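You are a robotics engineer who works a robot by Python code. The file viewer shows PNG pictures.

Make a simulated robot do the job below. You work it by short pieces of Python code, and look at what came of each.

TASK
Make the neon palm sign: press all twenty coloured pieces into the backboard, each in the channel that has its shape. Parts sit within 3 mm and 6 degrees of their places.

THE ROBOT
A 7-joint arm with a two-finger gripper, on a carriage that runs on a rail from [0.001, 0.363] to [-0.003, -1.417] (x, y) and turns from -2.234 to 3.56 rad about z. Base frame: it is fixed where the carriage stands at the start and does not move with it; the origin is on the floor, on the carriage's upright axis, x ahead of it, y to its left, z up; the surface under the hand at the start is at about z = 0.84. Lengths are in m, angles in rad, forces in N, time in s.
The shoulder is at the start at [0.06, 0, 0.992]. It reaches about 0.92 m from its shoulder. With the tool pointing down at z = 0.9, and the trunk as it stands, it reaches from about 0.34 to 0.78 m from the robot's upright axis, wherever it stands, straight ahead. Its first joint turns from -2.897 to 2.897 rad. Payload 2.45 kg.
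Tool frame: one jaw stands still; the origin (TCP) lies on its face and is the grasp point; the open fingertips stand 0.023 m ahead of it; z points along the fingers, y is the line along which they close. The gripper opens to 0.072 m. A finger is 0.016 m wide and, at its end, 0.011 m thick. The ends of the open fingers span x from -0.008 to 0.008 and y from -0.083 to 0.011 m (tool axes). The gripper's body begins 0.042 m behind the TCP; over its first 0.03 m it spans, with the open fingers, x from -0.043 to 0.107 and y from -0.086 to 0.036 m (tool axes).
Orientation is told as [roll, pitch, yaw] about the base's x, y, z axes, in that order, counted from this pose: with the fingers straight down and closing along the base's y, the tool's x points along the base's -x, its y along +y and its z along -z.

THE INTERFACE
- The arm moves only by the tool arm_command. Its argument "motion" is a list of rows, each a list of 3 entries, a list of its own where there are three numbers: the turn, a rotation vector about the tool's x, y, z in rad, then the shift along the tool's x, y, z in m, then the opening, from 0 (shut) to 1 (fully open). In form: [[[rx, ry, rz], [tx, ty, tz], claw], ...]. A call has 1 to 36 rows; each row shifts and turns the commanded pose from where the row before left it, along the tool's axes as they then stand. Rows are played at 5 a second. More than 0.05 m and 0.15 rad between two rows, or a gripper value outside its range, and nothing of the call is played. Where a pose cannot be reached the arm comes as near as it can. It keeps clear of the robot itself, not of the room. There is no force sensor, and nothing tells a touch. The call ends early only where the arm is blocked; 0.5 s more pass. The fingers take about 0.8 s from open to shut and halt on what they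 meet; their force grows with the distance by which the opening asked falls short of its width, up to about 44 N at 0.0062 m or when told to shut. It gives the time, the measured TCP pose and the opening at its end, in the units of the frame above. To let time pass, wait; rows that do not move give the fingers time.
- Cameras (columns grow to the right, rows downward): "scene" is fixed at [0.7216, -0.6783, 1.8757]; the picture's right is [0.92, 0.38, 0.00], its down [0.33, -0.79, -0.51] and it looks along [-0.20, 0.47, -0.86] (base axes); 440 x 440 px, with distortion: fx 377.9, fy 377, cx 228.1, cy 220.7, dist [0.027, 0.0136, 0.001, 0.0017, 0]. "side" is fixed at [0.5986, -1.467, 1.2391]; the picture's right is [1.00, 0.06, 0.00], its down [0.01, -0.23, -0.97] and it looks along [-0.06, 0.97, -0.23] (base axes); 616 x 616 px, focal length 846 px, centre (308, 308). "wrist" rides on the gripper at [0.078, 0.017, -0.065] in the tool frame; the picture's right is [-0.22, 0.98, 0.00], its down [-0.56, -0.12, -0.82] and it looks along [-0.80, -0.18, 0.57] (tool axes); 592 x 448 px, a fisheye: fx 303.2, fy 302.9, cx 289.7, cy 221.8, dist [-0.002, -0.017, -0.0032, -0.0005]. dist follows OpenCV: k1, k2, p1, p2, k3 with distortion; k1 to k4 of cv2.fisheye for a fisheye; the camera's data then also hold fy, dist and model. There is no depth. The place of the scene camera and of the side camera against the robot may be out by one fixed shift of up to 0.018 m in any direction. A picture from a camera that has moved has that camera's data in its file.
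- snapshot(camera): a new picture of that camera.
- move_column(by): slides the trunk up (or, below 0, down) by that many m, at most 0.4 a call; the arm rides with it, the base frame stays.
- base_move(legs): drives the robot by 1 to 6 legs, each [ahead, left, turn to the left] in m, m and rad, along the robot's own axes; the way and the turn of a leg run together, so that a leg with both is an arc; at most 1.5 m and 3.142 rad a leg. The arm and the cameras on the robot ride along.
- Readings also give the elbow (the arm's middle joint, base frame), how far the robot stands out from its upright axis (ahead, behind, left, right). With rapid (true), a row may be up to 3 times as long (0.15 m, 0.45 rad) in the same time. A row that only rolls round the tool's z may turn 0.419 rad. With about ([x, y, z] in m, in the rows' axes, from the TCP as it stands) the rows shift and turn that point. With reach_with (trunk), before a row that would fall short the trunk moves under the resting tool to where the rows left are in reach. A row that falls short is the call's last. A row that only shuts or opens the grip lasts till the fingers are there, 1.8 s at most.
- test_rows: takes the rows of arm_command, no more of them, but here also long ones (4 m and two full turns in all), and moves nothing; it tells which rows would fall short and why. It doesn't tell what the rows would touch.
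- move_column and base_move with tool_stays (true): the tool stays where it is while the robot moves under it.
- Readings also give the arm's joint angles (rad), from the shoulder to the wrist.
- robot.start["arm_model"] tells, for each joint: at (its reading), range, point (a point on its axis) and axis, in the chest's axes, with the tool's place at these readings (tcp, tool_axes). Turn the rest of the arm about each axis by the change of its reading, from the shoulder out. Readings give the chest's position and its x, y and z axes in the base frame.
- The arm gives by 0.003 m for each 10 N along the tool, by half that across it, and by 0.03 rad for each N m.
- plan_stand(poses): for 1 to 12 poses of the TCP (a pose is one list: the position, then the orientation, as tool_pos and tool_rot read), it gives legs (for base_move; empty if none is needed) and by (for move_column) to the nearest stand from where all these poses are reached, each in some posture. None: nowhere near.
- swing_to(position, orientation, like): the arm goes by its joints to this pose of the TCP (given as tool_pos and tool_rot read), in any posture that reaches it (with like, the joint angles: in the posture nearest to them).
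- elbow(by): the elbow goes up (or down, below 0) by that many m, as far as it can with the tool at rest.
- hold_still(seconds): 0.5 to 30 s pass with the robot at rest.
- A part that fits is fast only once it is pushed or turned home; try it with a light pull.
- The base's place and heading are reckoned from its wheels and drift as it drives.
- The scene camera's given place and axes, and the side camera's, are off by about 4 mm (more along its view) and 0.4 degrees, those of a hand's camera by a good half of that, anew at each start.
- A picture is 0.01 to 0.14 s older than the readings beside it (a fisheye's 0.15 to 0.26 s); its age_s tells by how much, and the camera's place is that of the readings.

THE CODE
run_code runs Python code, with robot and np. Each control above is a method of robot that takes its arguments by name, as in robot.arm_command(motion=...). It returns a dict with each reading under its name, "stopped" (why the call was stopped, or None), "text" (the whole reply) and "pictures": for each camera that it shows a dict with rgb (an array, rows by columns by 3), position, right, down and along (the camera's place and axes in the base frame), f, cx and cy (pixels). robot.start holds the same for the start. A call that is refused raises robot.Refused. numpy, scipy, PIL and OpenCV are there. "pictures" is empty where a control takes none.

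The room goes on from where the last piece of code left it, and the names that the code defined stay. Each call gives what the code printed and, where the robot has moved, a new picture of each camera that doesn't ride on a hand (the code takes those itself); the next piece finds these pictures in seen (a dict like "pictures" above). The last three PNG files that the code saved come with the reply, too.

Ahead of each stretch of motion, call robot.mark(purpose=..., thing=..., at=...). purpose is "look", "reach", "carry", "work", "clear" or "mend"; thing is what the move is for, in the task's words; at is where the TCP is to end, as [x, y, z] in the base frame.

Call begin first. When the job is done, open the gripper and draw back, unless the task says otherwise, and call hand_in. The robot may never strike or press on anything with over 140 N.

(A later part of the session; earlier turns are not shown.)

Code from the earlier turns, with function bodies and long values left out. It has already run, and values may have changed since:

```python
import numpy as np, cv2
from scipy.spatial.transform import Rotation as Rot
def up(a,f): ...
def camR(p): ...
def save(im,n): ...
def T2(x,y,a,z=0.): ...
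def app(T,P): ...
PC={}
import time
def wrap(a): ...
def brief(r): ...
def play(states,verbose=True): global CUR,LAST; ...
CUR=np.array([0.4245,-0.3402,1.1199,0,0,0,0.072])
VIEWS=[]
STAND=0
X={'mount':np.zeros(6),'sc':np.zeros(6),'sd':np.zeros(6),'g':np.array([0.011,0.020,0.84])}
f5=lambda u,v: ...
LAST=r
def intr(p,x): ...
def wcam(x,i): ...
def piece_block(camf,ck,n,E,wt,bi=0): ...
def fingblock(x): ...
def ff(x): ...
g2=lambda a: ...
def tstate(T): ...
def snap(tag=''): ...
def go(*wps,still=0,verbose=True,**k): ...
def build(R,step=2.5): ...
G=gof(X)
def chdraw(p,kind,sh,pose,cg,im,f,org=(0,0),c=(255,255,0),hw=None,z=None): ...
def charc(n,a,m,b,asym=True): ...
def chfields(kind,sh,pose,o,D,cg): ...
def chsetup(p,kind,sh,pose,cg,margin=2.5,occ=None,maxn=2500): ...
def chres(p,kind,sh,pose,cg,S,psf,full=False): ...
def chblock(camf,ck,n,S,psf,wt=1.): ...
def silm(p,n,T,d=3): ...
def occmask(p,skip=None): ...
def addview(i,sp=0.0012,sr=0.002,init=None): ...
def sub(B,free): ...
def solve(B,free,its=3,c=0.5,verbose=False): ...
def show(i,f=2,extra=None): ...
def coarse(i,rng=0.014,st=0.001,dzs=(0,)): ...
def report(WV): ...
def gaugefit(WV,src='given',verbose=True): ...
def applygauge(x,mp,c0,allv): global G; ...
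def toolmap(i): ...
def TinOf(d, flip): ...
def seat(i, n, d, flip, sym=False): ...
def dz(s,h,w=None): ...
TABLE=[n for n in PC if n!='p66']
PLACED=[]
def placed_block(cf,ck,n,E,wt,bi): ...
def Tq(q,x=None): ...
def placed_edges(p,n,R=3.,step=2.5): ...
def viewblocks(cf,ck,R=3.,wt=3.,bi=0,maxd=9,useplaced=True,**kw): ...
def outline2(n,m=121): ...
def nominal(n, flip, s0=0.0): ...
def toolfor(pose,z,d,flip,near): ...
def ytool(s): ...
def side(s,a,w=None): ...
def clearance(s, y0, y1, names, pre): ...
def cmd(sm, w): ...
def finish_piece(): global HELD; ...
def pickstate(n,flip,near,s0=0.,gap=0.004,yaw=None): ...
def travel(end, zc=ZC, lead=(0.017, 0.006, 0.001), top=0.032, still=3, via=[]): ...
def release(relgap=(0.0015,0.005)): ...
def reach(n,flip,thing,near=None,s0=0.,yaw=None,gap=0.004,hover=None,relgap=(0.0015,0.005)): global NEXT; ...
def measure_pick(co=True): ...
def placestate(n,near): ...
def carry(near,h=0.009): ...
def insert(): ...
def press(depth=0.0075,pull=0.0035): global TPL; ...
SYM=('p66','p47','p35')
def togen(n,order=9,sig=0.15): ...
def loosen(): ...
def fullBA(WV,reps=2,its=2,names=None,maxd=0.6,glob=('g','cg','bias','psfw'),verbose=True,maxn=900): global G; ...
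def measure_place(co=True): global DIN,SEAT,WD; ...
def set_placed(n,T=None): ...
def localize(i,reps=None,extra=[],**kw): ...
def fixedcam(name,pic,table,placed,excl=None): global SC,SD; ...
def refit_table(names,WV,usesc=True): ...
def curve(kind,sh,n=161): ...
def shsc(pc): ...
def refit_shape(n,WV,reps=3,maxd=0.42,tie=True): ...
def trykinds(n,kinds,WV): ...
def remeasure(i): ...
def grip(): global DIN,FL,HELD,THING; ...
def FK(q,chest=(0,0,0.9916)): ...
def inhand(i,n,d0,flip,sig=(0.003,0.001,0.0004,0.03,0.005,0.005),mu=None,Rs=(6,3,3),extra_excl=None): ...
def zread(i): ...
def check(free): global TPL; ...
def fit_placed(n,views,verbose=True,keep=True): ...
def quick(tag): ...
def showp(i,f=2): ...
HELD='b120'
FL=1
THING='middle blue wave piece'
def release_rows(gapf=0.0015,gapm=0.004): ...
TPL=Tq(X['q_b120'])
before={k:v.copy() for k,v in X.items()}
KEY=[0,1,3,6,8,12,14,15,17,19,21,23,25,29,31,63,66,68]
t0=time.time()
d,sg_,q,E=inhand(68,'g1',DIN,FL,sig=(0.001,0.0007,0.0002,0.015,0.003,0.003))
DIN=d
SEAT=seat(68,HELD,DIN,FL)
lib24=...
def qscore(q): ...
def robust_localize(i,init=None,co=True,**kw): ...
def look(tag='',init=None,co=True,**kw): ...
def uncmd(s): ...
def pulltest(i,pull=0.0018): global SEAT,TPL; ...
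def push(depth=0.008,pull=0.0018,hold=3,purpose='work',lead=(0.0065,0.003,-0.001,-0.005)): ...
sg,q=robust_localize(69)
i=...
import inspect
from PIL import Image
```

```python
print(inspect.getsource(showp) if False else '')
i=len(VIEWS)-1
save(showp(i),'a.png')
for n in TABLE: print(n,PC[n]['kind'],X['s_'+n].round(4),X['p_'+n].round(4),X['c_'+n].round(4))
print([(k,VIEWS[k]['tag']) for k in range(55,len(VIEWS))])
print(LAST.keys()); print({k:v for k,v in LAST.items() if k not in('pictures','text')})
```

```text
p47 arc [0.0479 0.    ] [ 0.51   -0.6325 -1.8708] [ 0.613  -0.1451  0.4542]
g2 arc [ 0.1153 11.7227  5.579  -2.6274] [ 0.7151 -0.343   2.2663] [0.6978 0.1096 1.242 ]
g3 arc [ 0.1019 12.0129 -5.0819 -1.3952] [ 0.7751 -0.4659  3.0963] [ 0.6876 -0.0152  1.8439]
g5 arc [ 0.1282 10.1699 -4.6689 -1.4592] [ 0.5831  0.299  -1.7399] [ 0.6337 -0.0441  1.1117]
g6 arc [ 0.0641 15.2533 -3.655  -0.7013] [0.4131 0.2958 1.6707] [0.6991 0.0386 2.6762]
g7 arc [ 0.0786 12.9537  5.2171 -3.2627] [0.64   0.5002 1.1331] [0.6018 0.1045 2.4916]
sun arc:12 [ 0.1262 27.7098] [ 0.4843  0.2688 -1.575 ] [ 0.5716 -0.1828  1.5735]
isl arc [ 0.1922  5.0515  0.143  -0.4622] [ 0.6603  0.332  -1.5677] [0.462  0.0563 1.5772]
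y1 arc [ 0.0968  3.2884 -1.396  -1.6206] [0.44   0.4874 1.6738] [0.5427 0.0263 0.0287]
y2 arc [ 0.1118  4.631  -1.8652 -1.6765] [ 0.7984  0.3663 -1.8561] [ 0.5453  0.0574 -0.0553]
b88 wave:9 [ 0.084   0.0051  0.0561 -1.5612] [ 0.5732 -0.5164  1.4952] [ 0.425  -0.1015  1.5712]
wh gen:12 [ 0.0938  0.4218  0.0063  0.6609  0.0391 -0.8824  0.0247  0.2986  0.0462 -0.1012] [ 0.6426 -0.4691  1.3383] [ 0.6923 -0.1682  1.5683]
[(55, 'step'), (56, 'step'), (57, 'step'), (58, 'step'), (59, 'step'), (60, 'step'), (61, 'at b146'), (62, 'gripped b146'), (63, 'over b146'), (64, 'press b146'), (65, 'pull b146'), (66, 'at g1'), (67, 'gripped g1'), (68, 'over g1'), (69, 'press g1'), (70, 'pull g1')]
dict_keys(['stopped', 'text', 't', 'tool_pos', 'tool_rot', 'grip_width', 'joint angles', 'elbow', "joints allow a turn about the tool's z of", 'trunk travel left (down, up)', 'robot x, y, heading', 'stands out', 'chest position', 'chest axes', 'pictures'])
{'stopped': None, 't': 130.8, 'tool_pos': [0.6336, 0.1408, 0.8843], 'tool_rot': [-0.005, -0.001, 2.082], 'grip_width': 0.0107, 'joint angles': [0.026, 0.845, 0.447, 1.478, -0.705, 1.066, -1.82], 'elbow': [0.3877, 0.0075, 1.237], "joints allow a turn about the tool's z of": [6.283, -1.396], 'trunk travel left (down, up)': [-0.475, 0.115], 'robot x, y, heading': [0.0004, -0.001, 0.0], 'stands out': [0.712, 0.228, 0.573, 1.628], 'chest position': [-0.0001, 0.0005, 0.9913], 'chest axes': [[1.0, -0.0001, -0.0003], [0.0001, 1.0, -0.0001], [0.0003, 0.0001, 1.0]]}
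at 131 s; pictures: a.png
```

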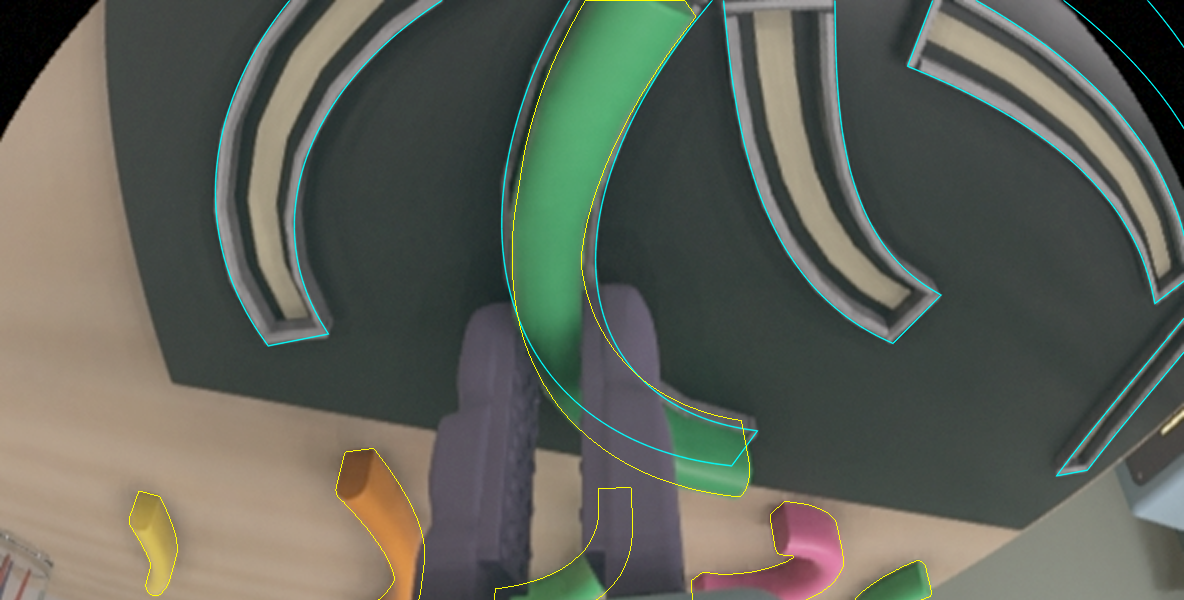

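```python
for n in TABLE:
    for fl in (0,1):
        d,wd=nominal(n,fl); sm=toolfor(X['c_'+n],0.8546,d,fl,0.); sp=toolfor(X['p_'+n],0.84,d,fl,0.)
        res=[]
        for m in PC:
            if m==n: continue
            c=clearance(sm,0.0015,wd+0.005,[m],'c_'); v=min(c[0][0],c[1][0])
            if v<9: res.append((m,c[0][0],c[1][0]))
        print(n,fl,'pick yaw %.2f place yaw %.2f'%(sp[3],sm[3]),'wd %.4f'%wd,res)
```

```text
p47 0 pick yaw 1.27 place yaw -2.69 wd 0.0118 []
p47 1 pick yaw -1.87 place yaw 0.45 wd 0.0118 []
g2 0 pick yaw -0.93 place yaw -1.95 wd 0.0122 []
g2 1 pick yaw 2.21 place yaw 1.19 wd 0.0122 []
g3 0 pick yaw -0.00 place yaw -1.25 wd 0.0122 []
g3 1 pick yaw 3.14 place yaw 1.89 wd 0.0122 []
g5 0 pick yaw 1.45 place yaw -1.98 wd 0.0121 []
g5 1 pick yaw -1.69 place yaw 1.16 wd 0.0121 []
g6 0 pick yaw -1.45 place yaw -0.45 wd 0.0123 [('g3', 32.9, 6.4)]
g6 1 pick yaw 1.69 place yaw 2.70 wd 0.0123 []
g7 0 pick yaw -2.04 place yaw -0.68 wd 0.0123 []
g7 1 pick yaw 1.10 place yaw 2.46 wd 0.0123 []
sun 0 pick yaw 1.57 place yaw -1.57 wd 0.0130 [('p66', 7.4, 30.8)]
sun 1 pick yaw -1.58 place yaw 1.57 wd 0.0130 [('p66', 32.1, 2.5)]
isl 0 pick yaw 1.57 place yaw -1.57 wd 0.0119 [('y2', 8.6, 32.1)]
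isl 1 pick yaw -1.57 place yaw 1.57 wd 0.0119 [('y2', 32.3, 3.7)]
y1 0 pick yaw -1.46 place yaw -3.10 wd 0.0119 [('y2', 30.1, 1.5)]
y1 1 pick yaw 1.69 place yaw 0.04 wd 0.0119 [('y2', 6.4, 29.9)]
y2 0 pick yaw 1.30 place yaw 3.10 wd 0.0119 [('y1', 6.1, 29.4)]
y2 1 pick yaw -1.84 place yaw -0.04 wd 0.0119 [('y1', 29.6, 1.2)]
b88 0 pick yaw -1.64 place yaw -1.56 wd 0.0138 [('b120', 6.2, 28.8)]
b88 1 pick yaw 1.50 place yaw 1.58 wd 0.0138 [('b120', 30.9, 1.6)]
wh 0 pick yaw -1.79 place yaw -1.56 wd 0.0146 []
wh 1 pick yaw 1.35 place yaw 1.58 wd 0.0146 []
at 131 s; pictures: none, as the robot has not moved
```

```python
reach('sun',0,'pink sun arc',near=1.57,hover=0.03)
i=measure_pick(); save(showp(i),'a.png')
```

```text
sun pick [0.4796 0.2688 0.8709 1.5666 0.     0.    ] clear [(44.8, 'g6'), (66.2, 'g5')]
t 134.2 pos [0.4747, 0.2675, 0.9017] rot [-0.002, 0.0, 1.561] w 0.0236 q [-0.309, 0.614, 0.365, 1.866, -0.538, 0.834, -0.927] stop None | off mm [-0.3 -0.1  1.8]
view 71 at sun dv [ 1.5  1.1  1.4 -2.3 -2.2 -0.3] sg [0.07 0.05 0.06] score 1.03 {'p_g5': 0.33, 'p_g6': 0.38, 'p_sun': 0.3, 'p_isl': 0.27, 'p_y1': 0.96, 'p_y2': 0.53}
   map-cmd [-0.1  0.4  2.3 -5.5 -3.4 -2.3]
   in tool: map [-0.7 -9.2 61.3 -5.5 -3.4  2.3] seen [ -0.3  -9.   61.3 -18.2  -3.4   2. ] (271, 0.2, -0.2) wanted [ 0.  -4.7 30.  -0.   0.   0. ]
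   shift [  4.6   0.3 -31.2  18.2   0.    0. ]
at 134 s; pictures: scene, side, a.png
```

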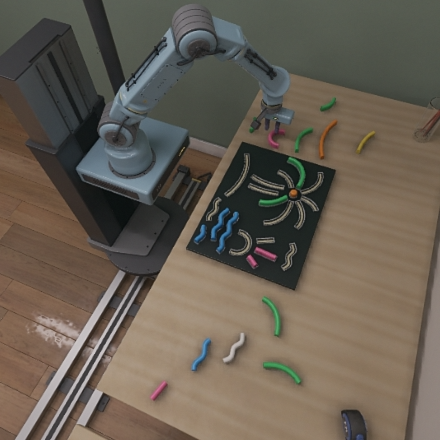

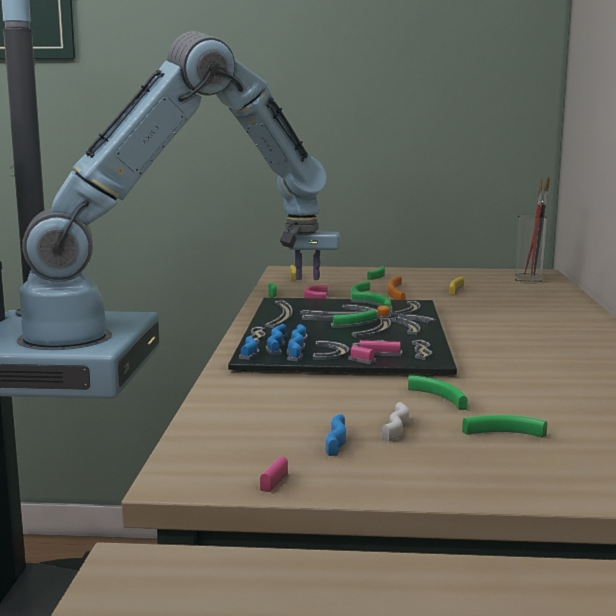

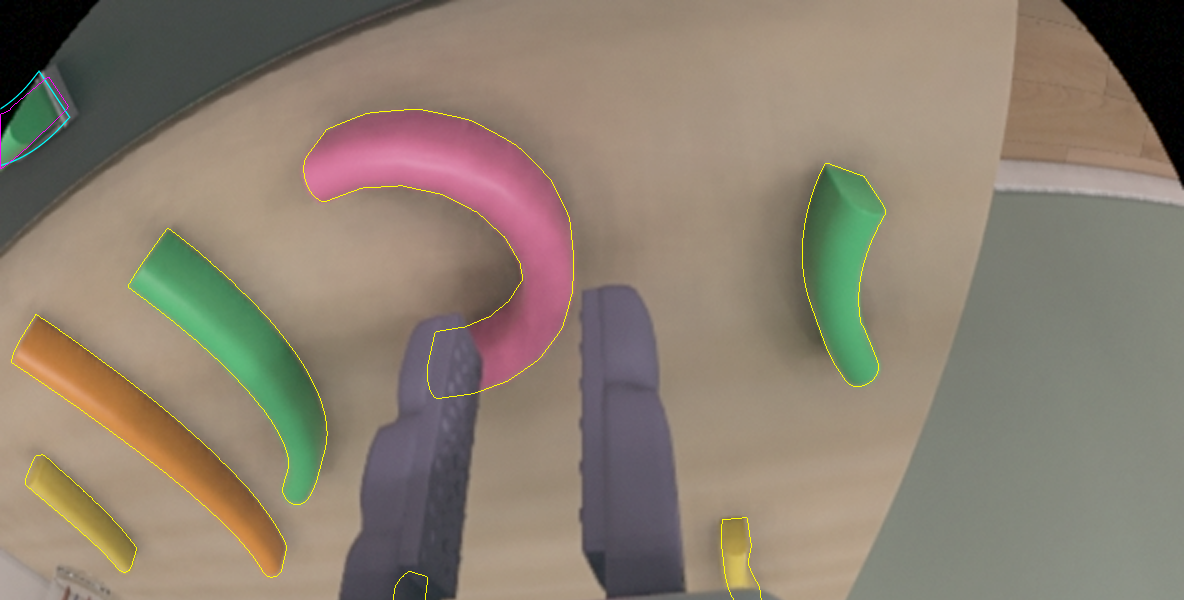

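```python
import time
KEY=KEY+[71] if 71 not in KEY else KEY
t0=time.time(); nm=['sun','g6','g5','isl','y1','y2','g7']
old={k:X[k].copy() for n in nm for k in ('s_'+n,'p_'+n,'c_'+n)}
sg,tags,allr=fullBA(KEY,names=nm,glob=(),maxd=0.55,maxn=600,reps=2,its=2)
for k in old: print(k,X[k].round(4),'chg',((X[k]-old[k])*1000).round(1),'sg',(sg[k]*1000).round(2) if k in sg else None)
print(time.time()-t0)
print([(t,round(float(np.sqrt(np.mean(r**2))),2)) for t,r in zip(tags,allr) if t[0]==71])
```

```text
it 0 n 133056 med 0.063 step 0.797
it 1 n 133056 med 0.063 step 0.584
it 0 n 133065 med 0.063 step 0.392
it 1 n 133065 med 0.063 step 0.828
s_sun [ 0.1262 27.6717] chg [ -0.1 -38.1] sg [ 0.14 26.09]
p_sun [ 0.4839  0.2683 -1.5595] chg [-0.4 -0.5 15.5] sg [0.1  0.12 2.54]
c_sun [ 0.5716 -0.1828  1.5732] chg [-0.   0.  -0.2] sg [0.02 0.04 1.11]
s_g6 [ 0.0643 15.1117 -3.7631 -0.8648] chg [   0.2 -141.6 -108.1 -163.6] sg [   0.2   348.09 1043.35 1191.01]
p_g6 [0.4126 0.2958 1.6781] chg [-0.5 -0.1  7.4] sg [0.13 0.16 3.15]
c_g6 [0.699  0.0386 2.6766] chg [-0.1  0.   0.5] sg [0.33 0.16 6.5 ]
s_g5 [ 0.1281 10.1712 -4.6976 -1.4842] chg [ -0.2   1.3 -28.7 -25. ] sg [  0.12  53.34 143.04 177.39]
p_g5 [ 0.5831  0.2991 -1.7417] chg [-0.   0.1 -1.8] sg [0.07 0.09 1.35]
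c_g5 [ 0.6337 -0.0441  1.1123] chg [-0.   0.   0.6] sg [0.05 0.08 1.17]
s_isl [ 0.1921  5.0908  0.1325 -0.3871] chg [ -0.1  39.4 -10.4  75.1] sg [  0.23  30.3  108.92  86.41]
p_isl [ 0.6603  0.3323 -1.5693] chg [-0.   0.2 -1.6] sg [0.08 0.13 1.23]
c_isl [0.4619 0.056  1.5773] chg [-0.  -0.2  0.1] sg [0.07 0.23 1.67]
s_y1 [ 0.0968  3.3302 -1.3519 -1.3324] chg [ -0.1  41.8  44.1 288.2] sg [  0.17 118.38 253.6  449.41]
p_y1 [0.4401 0.4873 1.6736] chg [ 0.1 -0.1 -0.1] sg [0.11 0.18 1.72]
c_y1 [0.5428 0.0263 0.0291] chg [0.  0.  0.4] sg [0.09 0.05 1.18]
s_y2 [ 0.1122  4.6004 -1.9232 -2.0106] chg [   0.4  -30.6  -57.9 -334.1] sg [  0.28 123.13 244.29 405.21]
p_y2 [ 0.7984  0.367  -1.8572] chg [-0.   0.6 -1.2] sg [0.13 0.21 2.35]
c_y2 [ 0.545   0.0573 -0.0568] chg [-0.3 -0.1 -1.5] sg [0.14 0.05 1.38]
s_g7 [ 0.0785 12.9687  5.6297 -3.1871] chg [ -0.   15.  412.6  75.6] sg [  0.11 193.54 373.12 673.92]
p_g7 [0.64   0.5001 1.134 ] chg [-0.  -0.1  0.9] sg [0.13 0.15 2.49]
c_g7 [0.6017 0.1045 2.4943] chg [-0.1  0.1  2.7] sg [0.06 0.05 1.49]
18.0021231174469
[((71, 'p_g5'), 0.21), ((71, 'p_g6'), 0.44), ((71, 'p_sun'), 0.2), ((71, 'p_isl'), 0.23), ((71, 'p_y1'), 0.71), ((71, 'p_y2'), 0.45)]
at 134 s; pictures: none, as the robot has not moved
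```

```python
s='''
def remeasure(i):
    # as measure_pick, from a picture already taken
    n=NEXT['n']; flip=NEXT['flip']; Tt=toolmap(i); pose=X['p_'+n].copy()
    NEXT['d'],NEXT['wd']=nominal(n,flip,NEXT['s0'])
    D=np.linalg.inv(Tt)@T2(*pose,G['zt']); Rm=D[:3,:3]@np.linalg.inv(TinOf(np.zeros(6),flip)[:3,:3]); rv=Rot.from_matrix(Rm).as_rotvec()
    d0=np.r_[D[:3,3],rv[2],rv[0],rv[1]]
    d,sg,q,E=inhand(i,n,d0,flip,sig=(0.002,0.002,0.0003,0.02,0.002,0.002))
    print('   in tool: map',(d0*1000).round(1),'seen',(d*1000).round(1),q,'wanted',(NEXT['d']*1000).round(1))
    Tp=Tt@TinOf(d,flip); now=tstate(Tt); want=toolfor([Tp[0,3],Tp[1,3],np.arctan2(Tp[1,0],Tp[0,0])],Tp[2,3],NEXT['d'],flip,CUR[3])
    dl=want-now; dl[3]=wrap(dl[3]); dl[4:]=0; NEXT['dl']=dl; NEXT['i']=i; print('   shift',(dl*1000).round(1))
'''
open('lib25.py','w').write(s); exec(s)
remeasure(71)
i=grip(); save(showp(i),'a.png')
carry(-1.57); i=measure_place(); save(showp(i),'b.png')
```

```text
in tool: map [ -0.4  -9.1  61.6 -20.6  -3.6   2.2] seen [ -0.2  -9.1  61.5 -22.4  -3.7   1.7] (271, 0.2, -0.17) wanted [-0.  -4.7 30.   0.   0.   0. ]
   shift [  4.6   0.2 -31.4  22.4   0.    0. ]
t 136.5 pos [0.4777, 0.2685, 0.8678] rot [0.0, -0.001, 1.589] w 0.0122 q [-0.325, 0.682, 0.346, 1.866, -0.553, 0.761, -0.902] stop None | off mm [-1.2  0.7 -0.7]
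view 72 gripped sun dv [ 1.8  0.5  1.9 -1.1 -2.8 -0.7] sg [0.1  0.05 0.06] score 0.66 {'p_g5': 0.23, 'p_g6': 0.26, 'p_isl': 0.22, 'p_y2': 0.48}
   map-cmd [-0.2  2.2 -0.4 -1.5 -2.2 -0.6]
   held [  1.32  -4.81  27.04 -63.75   1.03  -0.21] +- [0.14 0.11 0.18 3.14 3.08 2.18] (217, 0.14, -0.24) hz 27.16
sun place [ 0.5763 -0.1844  0.8816 -1.6321  0.      0.    ] clear [(7.7, 'p66'), (31.2, 'p66')]
t 142.9 pos [0.5754, -0.1857, 0.8901] rot [-0.004, -0.001, -1.632] w 0.0122 q [0.058, 0.754, -0.44, 1.653, 0.145, 0.969, 0.705] stop None | off mm [-0.3 -0.1  0.5]
view 73 over sun dv [ 0.1 -1.3  0.3 -2.4 -2.7  1.3] sg [0.06 0.04 0.04] score 1.03 {'p_g2': 0.38, 'p_g3': 0.19, 'c_p47': 0.21, 'c_sun': 0.4, 'c_b88': 0.22, 'c_wh': 0.18, 'q_p66': 0.49, 'q_p35': 0.2, 'q_b58': 0.47, 'q_b120': 0.78, 'q_b146': 0.31}
   map-cmd [-0.   1.6 -0.3 -2.7 -4.6 -2.9]
   held [  1.28  -4.82  27.04 -63.42   1.6    1.1 ] (204, 0.2, -0.04) change [-0.04 -0.01  0.    0.32  0.57  1.31]
   piece to channel: dx 0.75 dy -0.28 dz -7.67 mm, turn 2.9 mrad; tilt [-1.8  6.2]
at 143 s; pictures: scene, side, a.png, b.png
```

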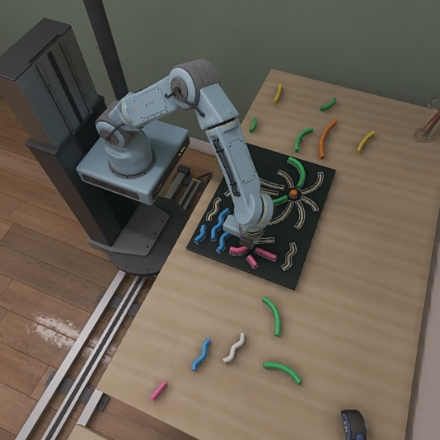

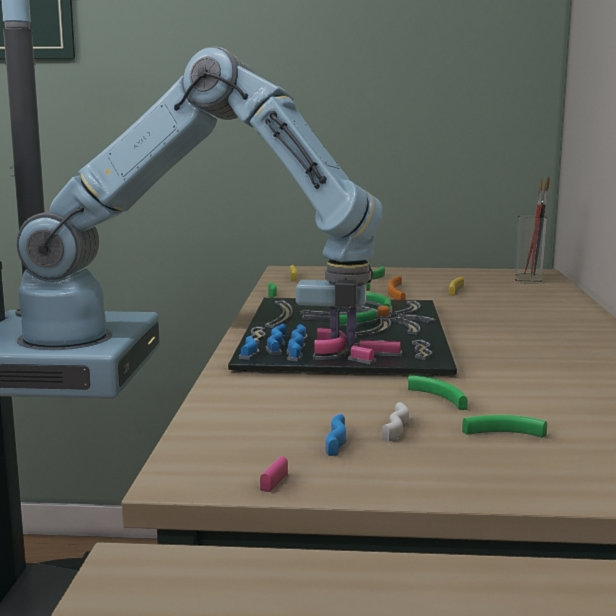

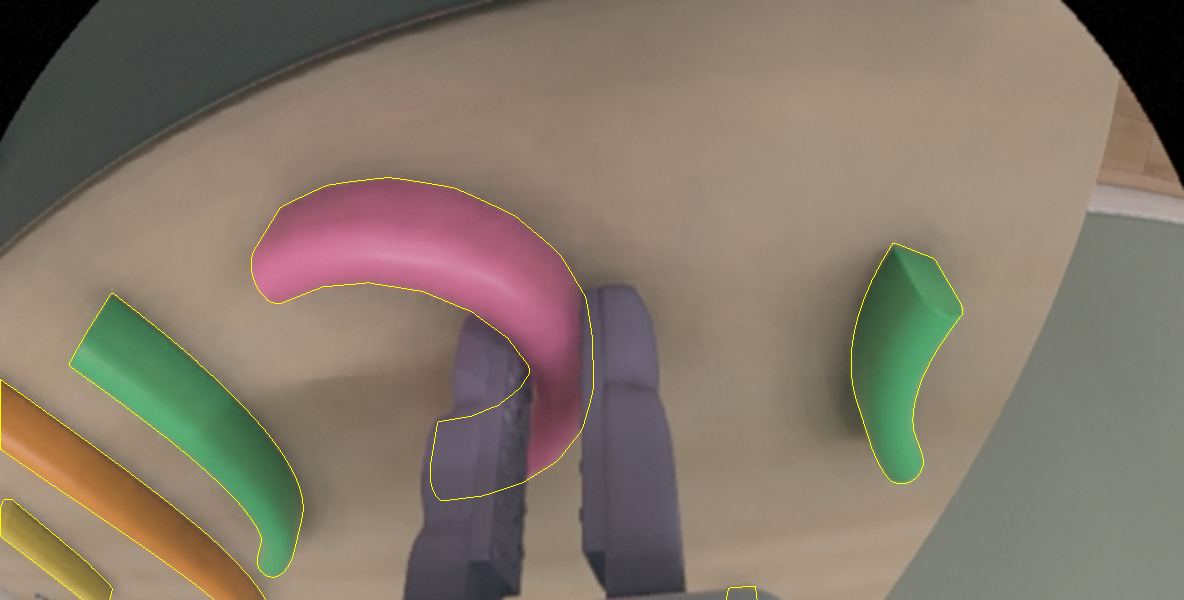

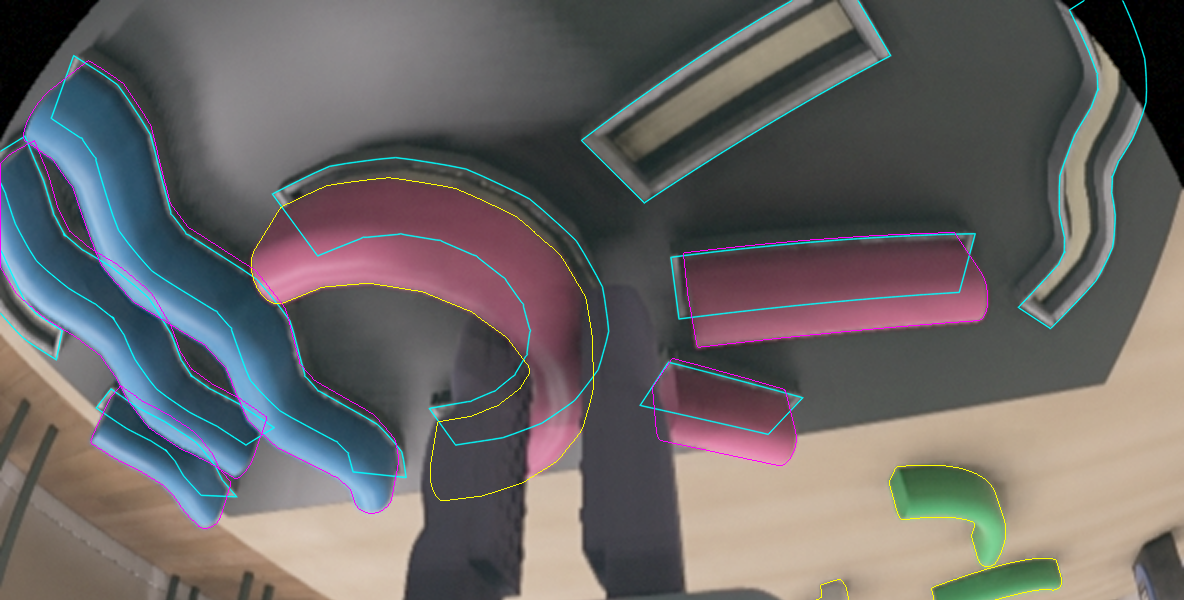

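```python
print(X['cg'].round(4),G)
for k,v in enumerate(VIEWS):
    if v.get('held') and v['tag'].split()[0] in('press','in'):
        T=toolmap(k); print(k,v['tag'],'tcp over floor %.2f'%((T[2,3]-X['cg'][0])*1000),'Tin z %.2f'%(v['Tin'][2,3]*1000))
p=robot.snapshot(camera='side')['pictures']['side']
im=p['rgb'][300:380,290:410]; Image.fromarray(cv2.resize(im,None,fx=9,fy=9,interpolation=cv2.INTER_CUBIC)).save('a.png')
```

```text
[ 0.8546  0.0039  0.0065  0.0086  0.0032  0.005   0.0087 -0.    ] {'w': np.float64(0.011761715473949547), 'H': np.float64(0.01953465412440988), 'zt': np.float64(0.8409352815910426), 'rd': 0.0105, 'rf': 0.005}
10 press p66 tcp over floor 28.92 Tin z 28.40
15 in dot tcp over floor 30.14 Tin z 29.81
32 press b120 tcp over floor 30.19 Tin z 30.08
34 press b120 tcp over floor 29.85 Tin z 30.08
38 press b58 tcp over floor 30.50 Tin z 30.05
40 press b58 tcp over floor 30.20 Tin z 30.05
64 press b146 tcp over floor 30.75 Tin z 31.02
69 press g1 tcp over floor 30.22 Tin z 29.98
at 143 s; pictures: a.png
```

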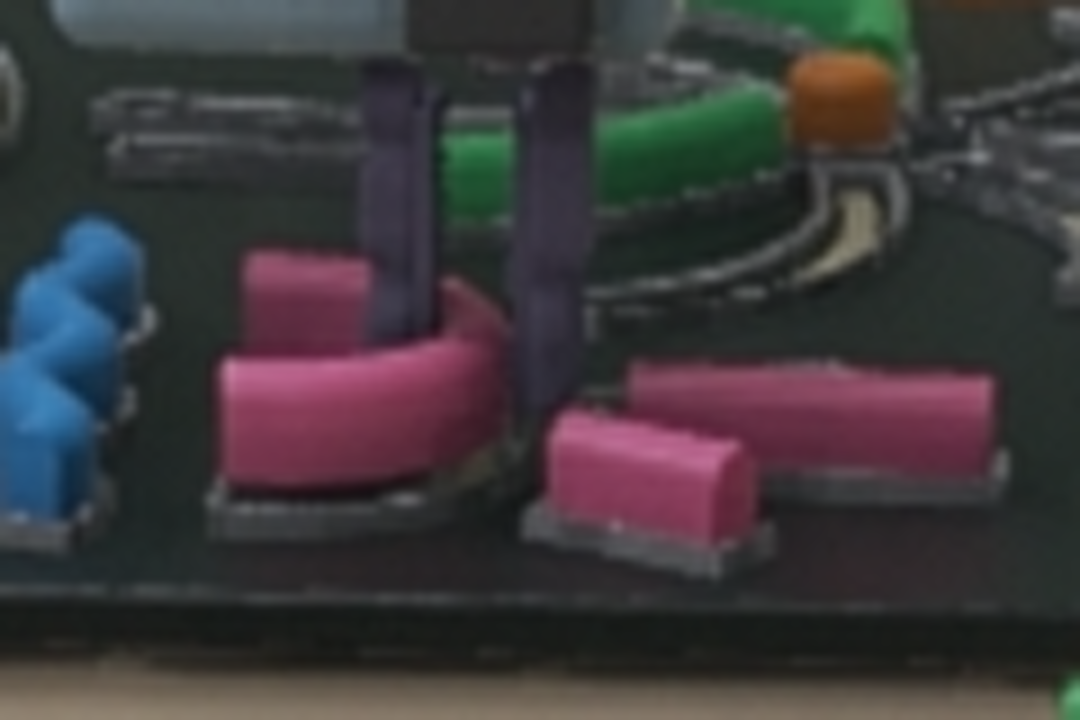

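```python
i=insert(); T=toolmap(i); print('tcp over floor %.2f'%((T[2,3]-X['cg'][0])*1000)); save(showp(i),'a.png')
```

```text
t 144.2 pos [0.577, -0.186, 0.8831] rot [-0.004, 0.001, -1.632] w 0.0122 q [0.061, 0.766, -0.435, 1.655, 0.157, 0.953, 0.705] stop None | off mm [ 0.5 -0.1  4.1]
view 74 in sun dv [ 0.6  0.1 -0.9 -1.2 -1.7  0.8] sg [0.05 0.03 0.04] score 1.01 {'p_g2': 0.38, 'p_g3': 0.19, 'c_p47': 0.22, 'c_sun': 0.21, 'c_b88': 0.25, 'c_wh': 0.18, 'q_p66': 0.5, 'q_p35': 0.27, 'q_b58': 0.4, 'q_b120': 0.96, 'q_b146': 0.34}
   map-cmd [-0.7  1.4  3.8 -5.2 -2.8 -1.5]
   piece to channel: dx 0.68 dy 0.09 dz -1.09 mm, turn 2.5 mrad; tilt [-0.5  4.2]
tcp over floor 28.11
at 144 s; pictures: scene, side, a.png
```

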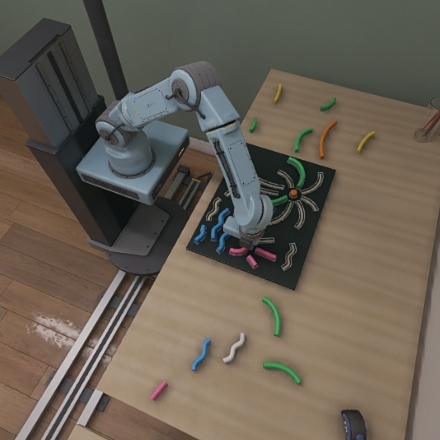

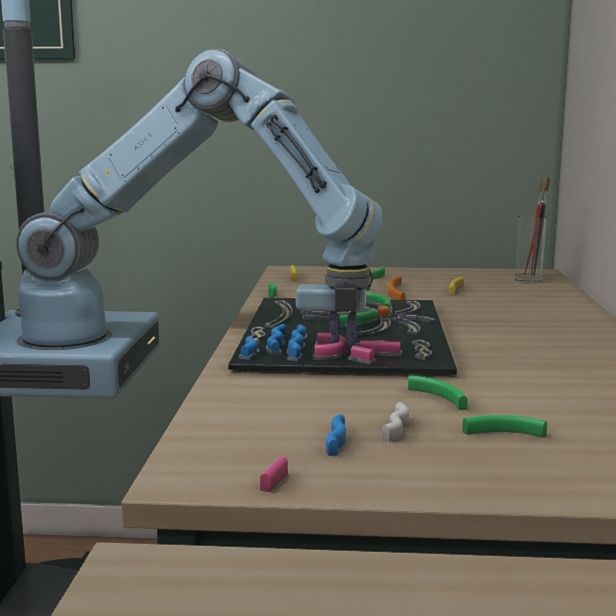

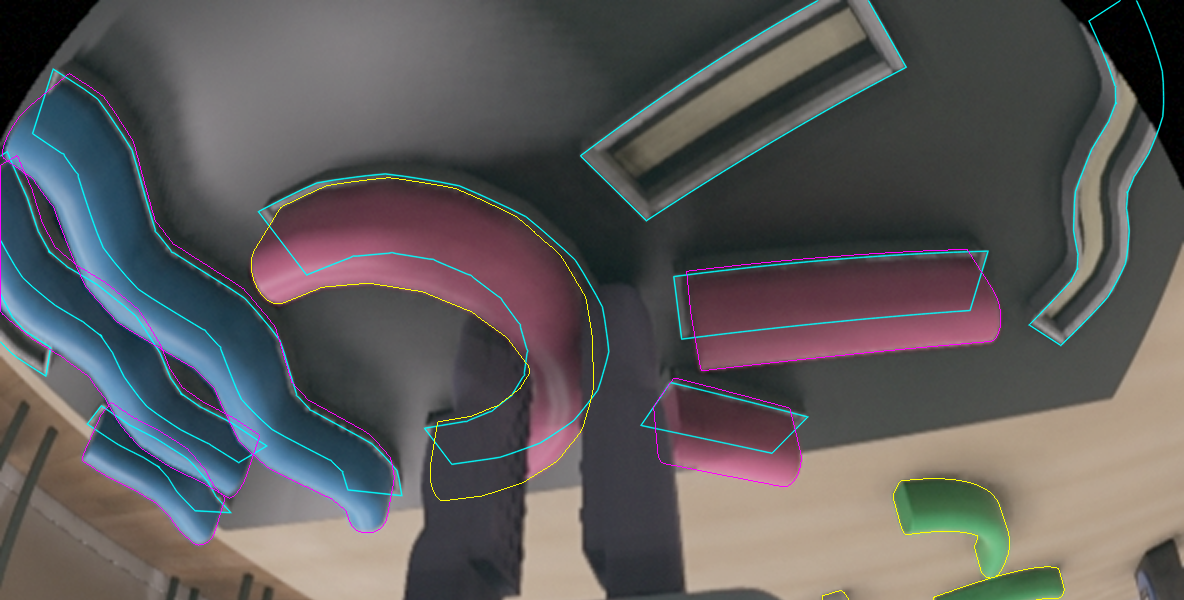

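```python
robot.mark(purpose='mend',thing=THING,at=dz(SEAT,0.003)[:3].tolist())
S=SEAT.copy(); S2=side(dz(S,0.0035),0.0005)
play([dz(S,0.0005),dz(S,0.0005,0.018),dz(S2,0,0.018),dz(S2,0,0.0),dz(S2,0,0.)])
i=look('regrip sun',co=True); mu=DIN.copy(); mu[2]=toolmap(i)[2,3]-X['cg'][0]-0.0002
DIN,sg,q,E=inhand(i,'sun',mu,FL,sig=(0.002,0.001,0.0004,0.03,0.004,0.004),Rs=(6,4,3,3)); VIEWS[i]['Tin']=TinOf(DIN,FL)
print((DIN*1000).round(2),q,mu[2]); SEAT=seat(i,'sun',DIN,FL); print((SEAT-S)*1000); save(showp(i),'a.png')
```

```text
t 145.9 pos [0.5758, -0.186, 0.8854] rot [-0.004, 0.001, -1.632] w 0.0122 q [0.059, 0.761, -0.438, 1.651, 0.152, 0.962, 0.707] stop None | off mm [-1.2 -0.1 -0.1]
view 75 regrip sun dv [ 0.4 -1.1  0.2 -2.8 -1.4  0.8] sg [0.04 0.04 0.03] score 1.01 {'p_g2': 0.36, 'p_g3': 0.19, 'c_p47': 0.22, 'c_sun': 0.34, 'c_b88': 0.22, 'c_wh': 0.18, 'q_p66': 0.53, 'q_p35': 0.18, 'q_b58': 0.52, 'q_b120': 0.74, 'q_b146': 0.33}
   map-cmd [-0.4  1.7  0.3 -5.  -4.9 -2.2]
[  0.73  -5.09  30.56 -60.25   0.34  -1.5 ] (115, 0.18, 0.31) 0.03094314710800903
   piece to channel: dx 0.23 dy 0.40 dz -0.60 mm, turn 5.5 mrad; tilt [-3.4  5.5]
[0.73705674 0.39680592 2.89758265 5.51224237 0.         0.         0.        ]
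at 146 s; pictures: scene, side, a.png
```

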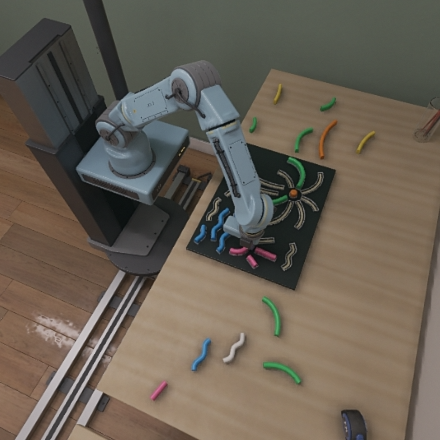

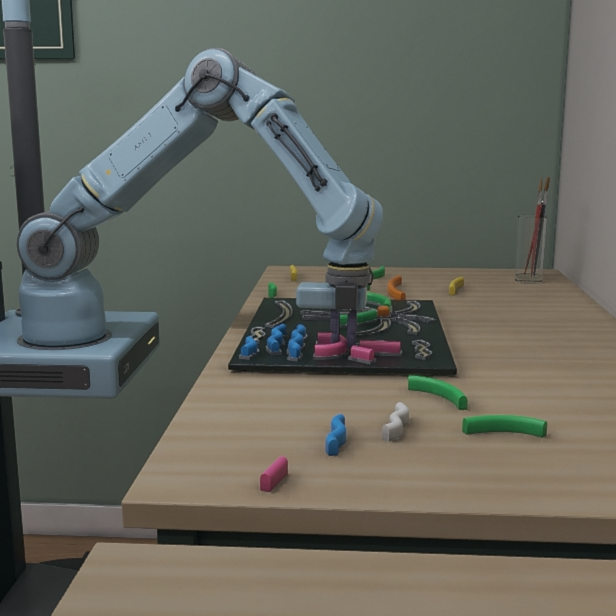

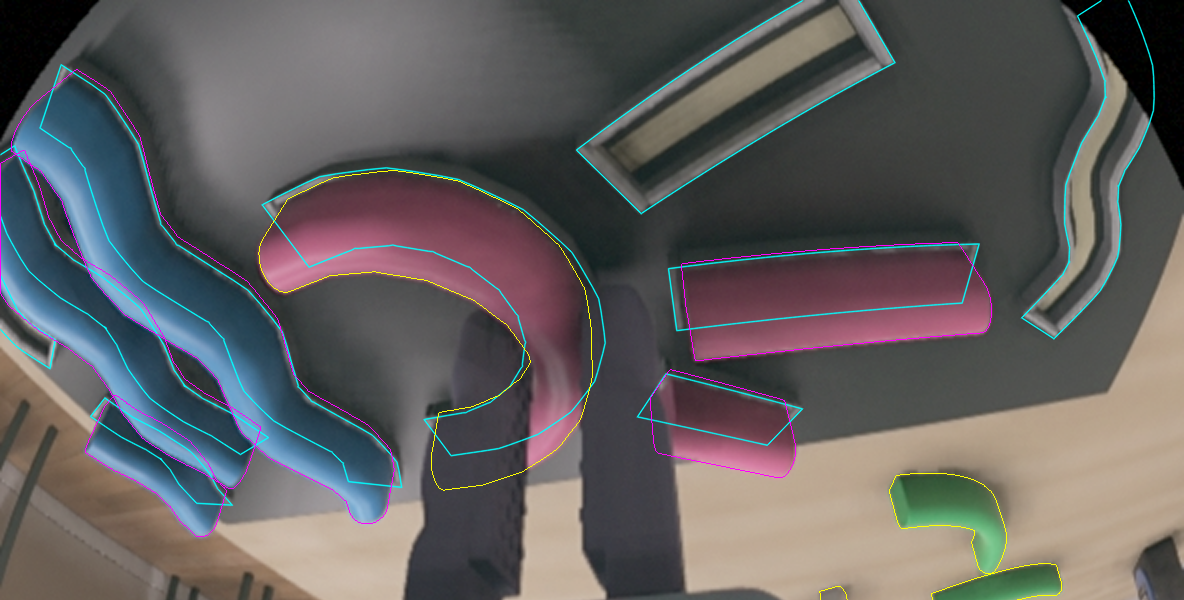

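```python
i,ok=push(lead=(-0.001,-0.005)); save(showp(i),'a.png')
```

```text
t 147.0 pos [0.5769, -0.1854, 0.8839] rot [-0.004, -0.001, -1.625] w 0.0122 q [0.061, 0.764, -0.435, 1.649, 0.152, 0.96, 0.7] stop None | off mm [-0.3  0.1  7.1]
view 76 press sun dv [-0.4 -0.7 -0.3 -3.5 -2.8  1. ] sg [0.05 0.04 0.04] score 0.94 {'p_g2': 0.31, 'p_g3': 0.24, 'c_p47': 0.22, 'c_sun': 0.24, 'c_b88': 0.23, 'c_wh': 0.19, 'q_p66': 0.44, 'q_p35': 0.22, 'q_b120': 0.69, 'q_b146': 0.37}
   map-cmd [-0.9  1.1  8.2 -4.7 -5.2 -3. ]
   piece to channel: dx 0.48 dy 0.69 dz 0.11 mm, turn -0.3 mrad; tilt [-4.1  5.8]
t 148.1 pos [0.5769, -0.1854, 0.8839] rot [-0.004, -0.003, -1.625] w 0.0122 q [0.061, 0.761, -0.435, 1.655, 0.152, 0.958, 0.7] stop None | off mm [-0.3  0.1 -2.6]
view 77 pull sun dv [-0.4 -0.8 -0.3 -3.6 -3.   1.5] sg [0.05 0.04 0.04] score 0.99 {'p_g2': 0.38, 'p_g3': 0.16, 'c_p47': 0.21, 'c_sun': 0.26, 'c_b88': 0.23, 'c_wh': 0.19, 'q_p66': 0.39, 'q_p35': 0.28, 'q_b58': 0.42, 'q_b120': 0.83, 'q_b146': 0.44}
   map-cmd [-0.9  1.1 -1.6 -4.4 -5.2 -3.4]
   FAST depth -0.11 moved [-0.03  0.02 -0.05] read rise [0.  0.  0.5]
at 148 s; pictures: scene, side, a.png
```

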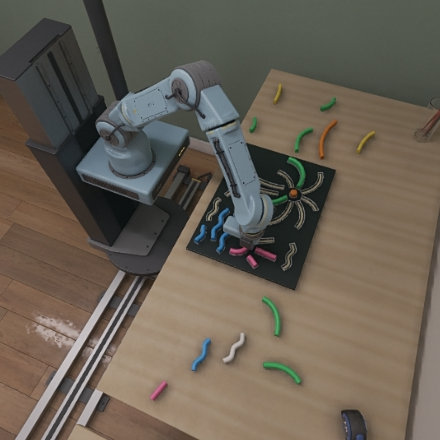

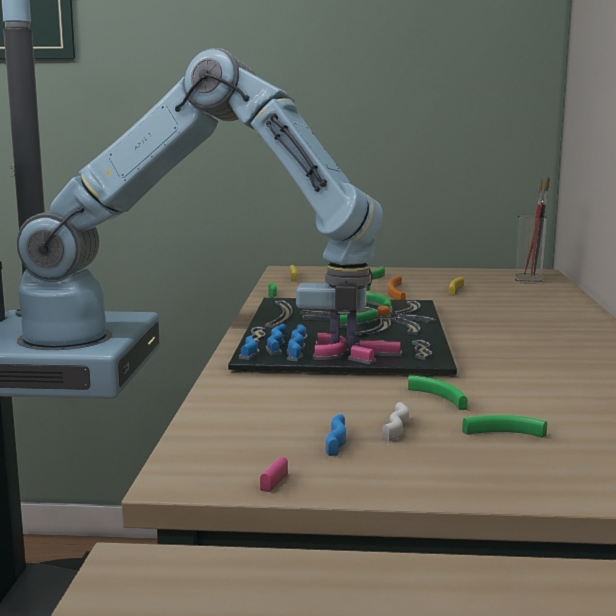

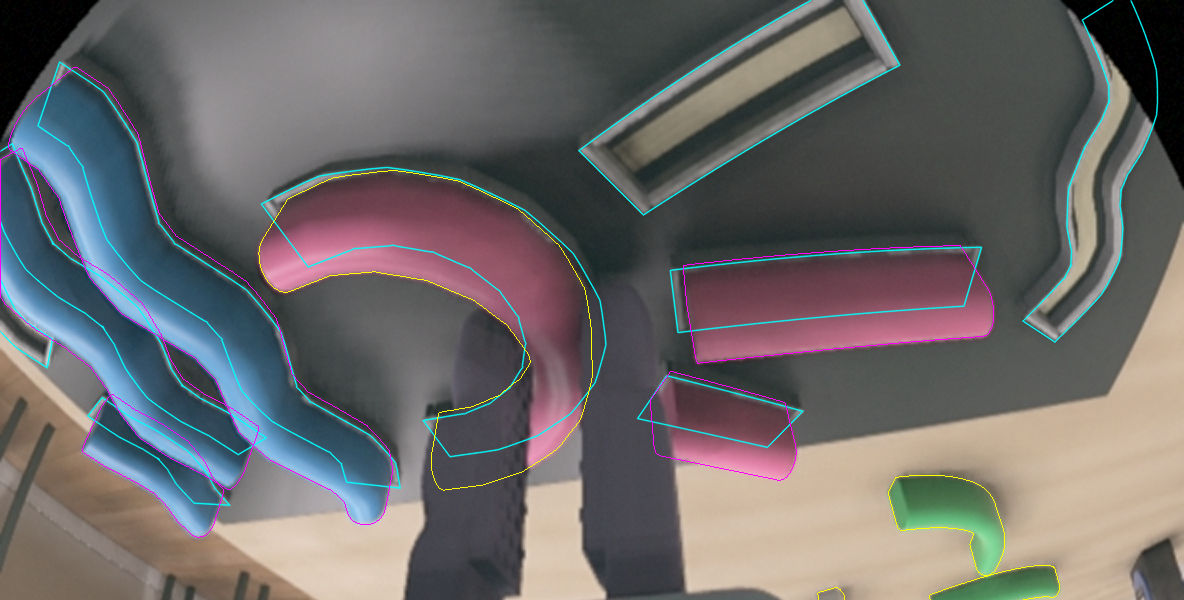

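```python
for n in ('b120','b58','b146','p66','p35'): fit_placed(n,[73,75,77,63] if n!='b146' else [73,75,77],keep=False)
s='''
_nom=globals().get('_nom') or nominal
def nominal(n,flip,s0=0.):
    d,wd=_nom(n,flip,s0); d[2]=0.0306; return d,wd
def descend():
    # from the hover picture down to the grasp pose, fingers still open
    s1=CUR.copy(); s1[:6]+=NEXT['dl']; h=-NEXT['dl'][2]; w=NEXT['wd']+0.011
    play([side(dz(s1,k),0.004,w) for k in (h-0.006,h-0.016,0.006,0.002,0.0007,0.0007,0.0007)])
'''
open('lib26.py','w').write(s); exec(s)
reach('g5',1,'long green leaf',near=-1.69)
i=measure_pick(); save(showp(i),'a.png')
```

```text
seated b120 off [ 0.02  0.03 -9.65  0.31 -2.53] +- [0.06 0.11 1.37 0.12 2.38] bias [0.23] [(26, 0.12), (24, 0.14), (24, 0.16), (141, 0.38)]
   seated b58 off [-0.   -0.12 -2.91  0.59 -6.39] +- [0.1  0.18 5.33 0.19 5.32] bias [0.03] [(20, 0.47), (16, 0.48), (22, 0.41), (59, 0.17)]
   seated b146 off [-0.05  0.15 -6.16  0.46 -0.04] +- [0.42 0.22 6.5  0.3  5.34] bias [0.13] [(59, 0.12), (59, 0.14), (45, 0.19)]
   seated p66 off [ 0.03  0.01 -7.49  0.78 -0.13] +- [0.06 0.06 3.   0.09 2.86] bias [0.1] [(124, 0.17), (128, 0.19), (125, 0.28), (64, 0.14)]
   seated p35 off [ -0.08   0.47 -16.95   0.7    0.08] +- [0.11 0.1  6.61 0.1  5.43] bias [0.03] [(48, 0.17), (48, 0.14), (45, 0.16), (35, 0.14)]
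g5 pick [ 0.5881  0.2985  0.8715 -1.6916  0.      0.    ] clear [(51.0, 'isl'), (76.4, 'isl')]
t 153.1 pos [0.592, 0.2961, 0.8701] rot [0.001, -0.001, -1.692] w 0.0224 q [-0.773, 0.913, -0.473, 1.393, 0.159, 1.11, 1.581] stop None | off mm [ 0.6 -0.7 -0.4]
view 78 at g5 dv [-0.7 -0.3 -2.9 -3.2 -1.1 -1.3] sg [0.07 0.07 0.06] score 1.14 {'p_g5': 0.7, 'p_g6': 0.54, 'p_isl': 0.3}
   map-cmd [ 0.3  2.   0.5 -1.5 -4.  -2.8]
   in tool: map [-0.6 -8.5 30.1 48.6 -3.9  2.9] seen [-1.  -8.3 30.2 42.8 -4.   3. ] (173, 0.59, 0.27) wanted [-0.  -5.  30.6 50.1  0.   0. ]
   shift [-3.5 -0.6  0.5  7.3  0.   0. ]
at 153 s; pictures: scene, side, a.png
```

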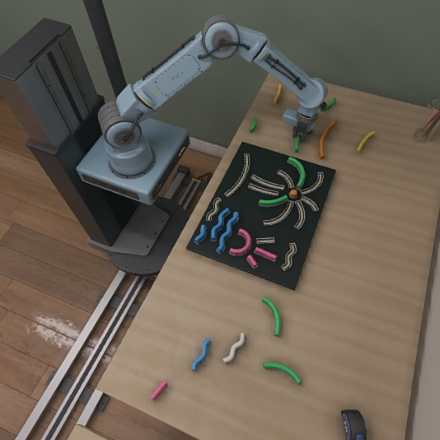

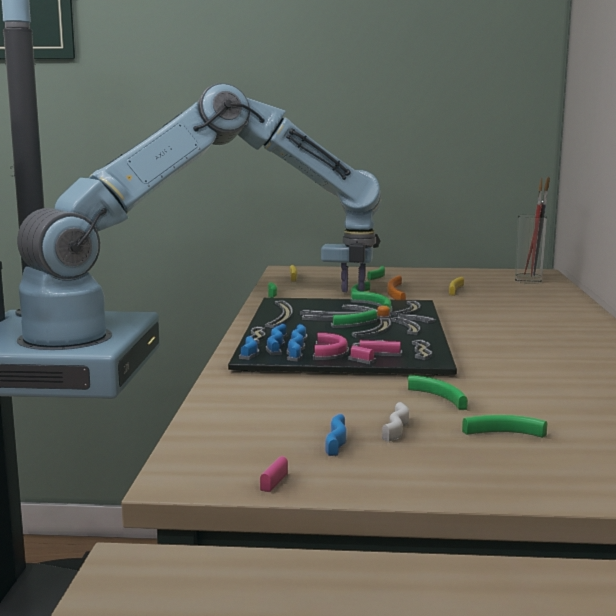

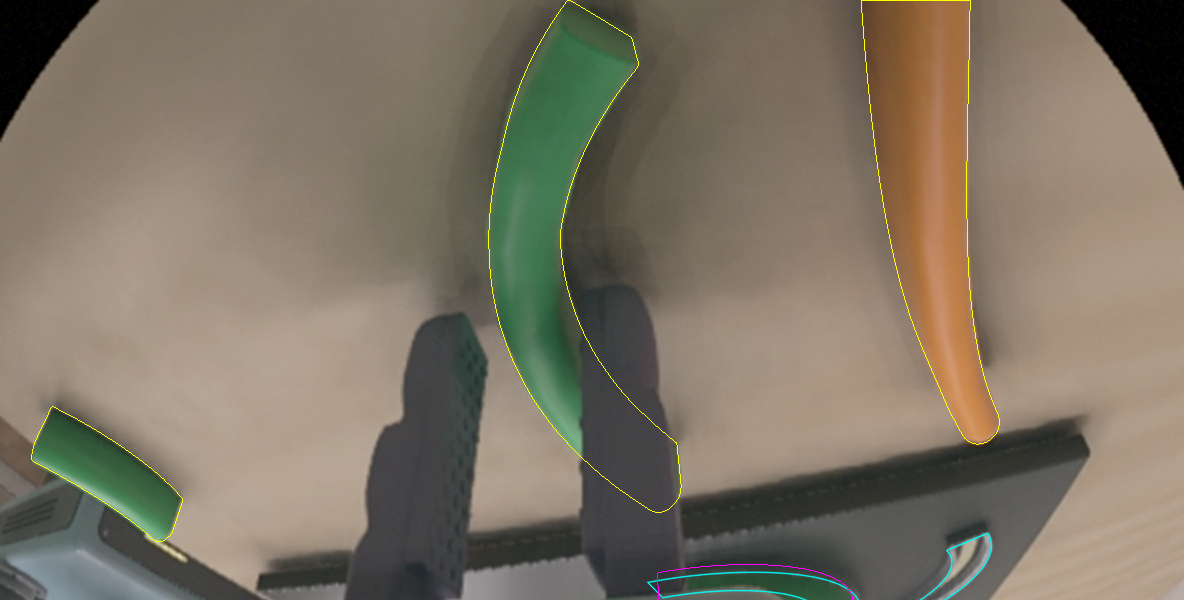

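```python
KEY=KEY+[73,78]
sg,tags,allr=fullBA(KEY,names=['g5','isl','g6'],glob=(),maxd=0.55,maxn=600,reps=2,its=2,verbose=False)
print([(t,round(float(np.sqrt(np.mean(r**2))),2)) for t,r in zip(tags,allr) if t[0]==78], X['s_g5'],X['c_g5'])
remeasure(78)
i=grip(); save(showp(i),'a.png')
carry(1.16); i=measure_place(); save(showp(i),'b.png')
```

```text
[((78, 'p_g5'), 0.69), ((78, 'p_g6'), 0.9), ((78, 'p_isl'), 0.28)] [ 0.12805088 10.16885486 -4.74906677 -1.52634447] [ 0.63368974 -0.04411247  1.11151396]
   in tool: map [-0.6 -8.5 30.1 49.7 -3.9  3. ] seen [-0.8 -8.3 30.1 43.8 -4.   3. ] (176, 0.6, 0.28) wanted [-0.  -5.  30.6 50.7  0.   0. ]
   shift [-3.5 -0.4  0.5  6.9  0.   0. ]
t 154.0 pos [0.5889, 0.2954, 0.8708] rot [0.001, 0.0, -1.684] w 0.0108 q [-0.777, 0.906, -0.471, 1.403, 0.159, 1.103, 1.574] stop None | off mm [ 0.2 -0.9 -0.2]
view 79 gripped g5 dv [-1.5 -0.2 -0.9 -2.5 -0.4 -1.1] sg [0.12 0.08 0.1 ] score 1.28 {'p_g6': 0.87, 'p_isl': 0.28}
   map-cmd [-0.2  2.1  0.6  1.  -2.  -2.4]
   held [-0.16 -5.07 30.66 52.78 -0.71  1.1 ] +- [0.19 0.09 0.27 1.98 3.61 3.41] (153, 0.54, 0.53) hz 30.72
g5 place [ 0.629  -0.0423  0.8853  1.1643  0.      0.    ] clear [(28.0, 'g4'), (49.5, 'g4')]
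t 159.7 pos [0.6287, -0.0423, 0.8943] rot [0.0, -0.004, 1.158] w 0.0108 q [0.23, 0.757, 0.246, 1.562, -0.485, 0.991, -1.326] stop None | off mm [0.3 1.2 1. ]
view 80 over g5 dv [ 1.2  0.3  0.3 -2.2 -2.9  2.3] sg [0.07 0.05 0.05] score 1.03 {'c_p47': 0.14, 'c_g3': 0.25, 'c_g5': 0.35, 'c_g6': 0.31, 'c_g7': 0.19, 'c_isl': 0.15, 'c_y1': 0.18, 'c_y2': 0.18, 'c_wh': 0.18, 'q_g4': 0.46, 'q_g1': 0.31}
   map-cmd [ 0.6  1.5  1.3 -7.9 -0.2 -4.7]
   held [ 0.22 -4.82 30.58 50.9  -1.25  1.39] (178, 0.66, 0.34) change [ 0.38  0.25 -0.08 -1.88 -0.54  0.28]
   piece to channel: dx 0.20 dy -0.24 dz -9.35 mm, turn 6.6 mrad; tilt [3.4 1.1]
at 160 s; pictures: scene, side, a.png, b.png
```

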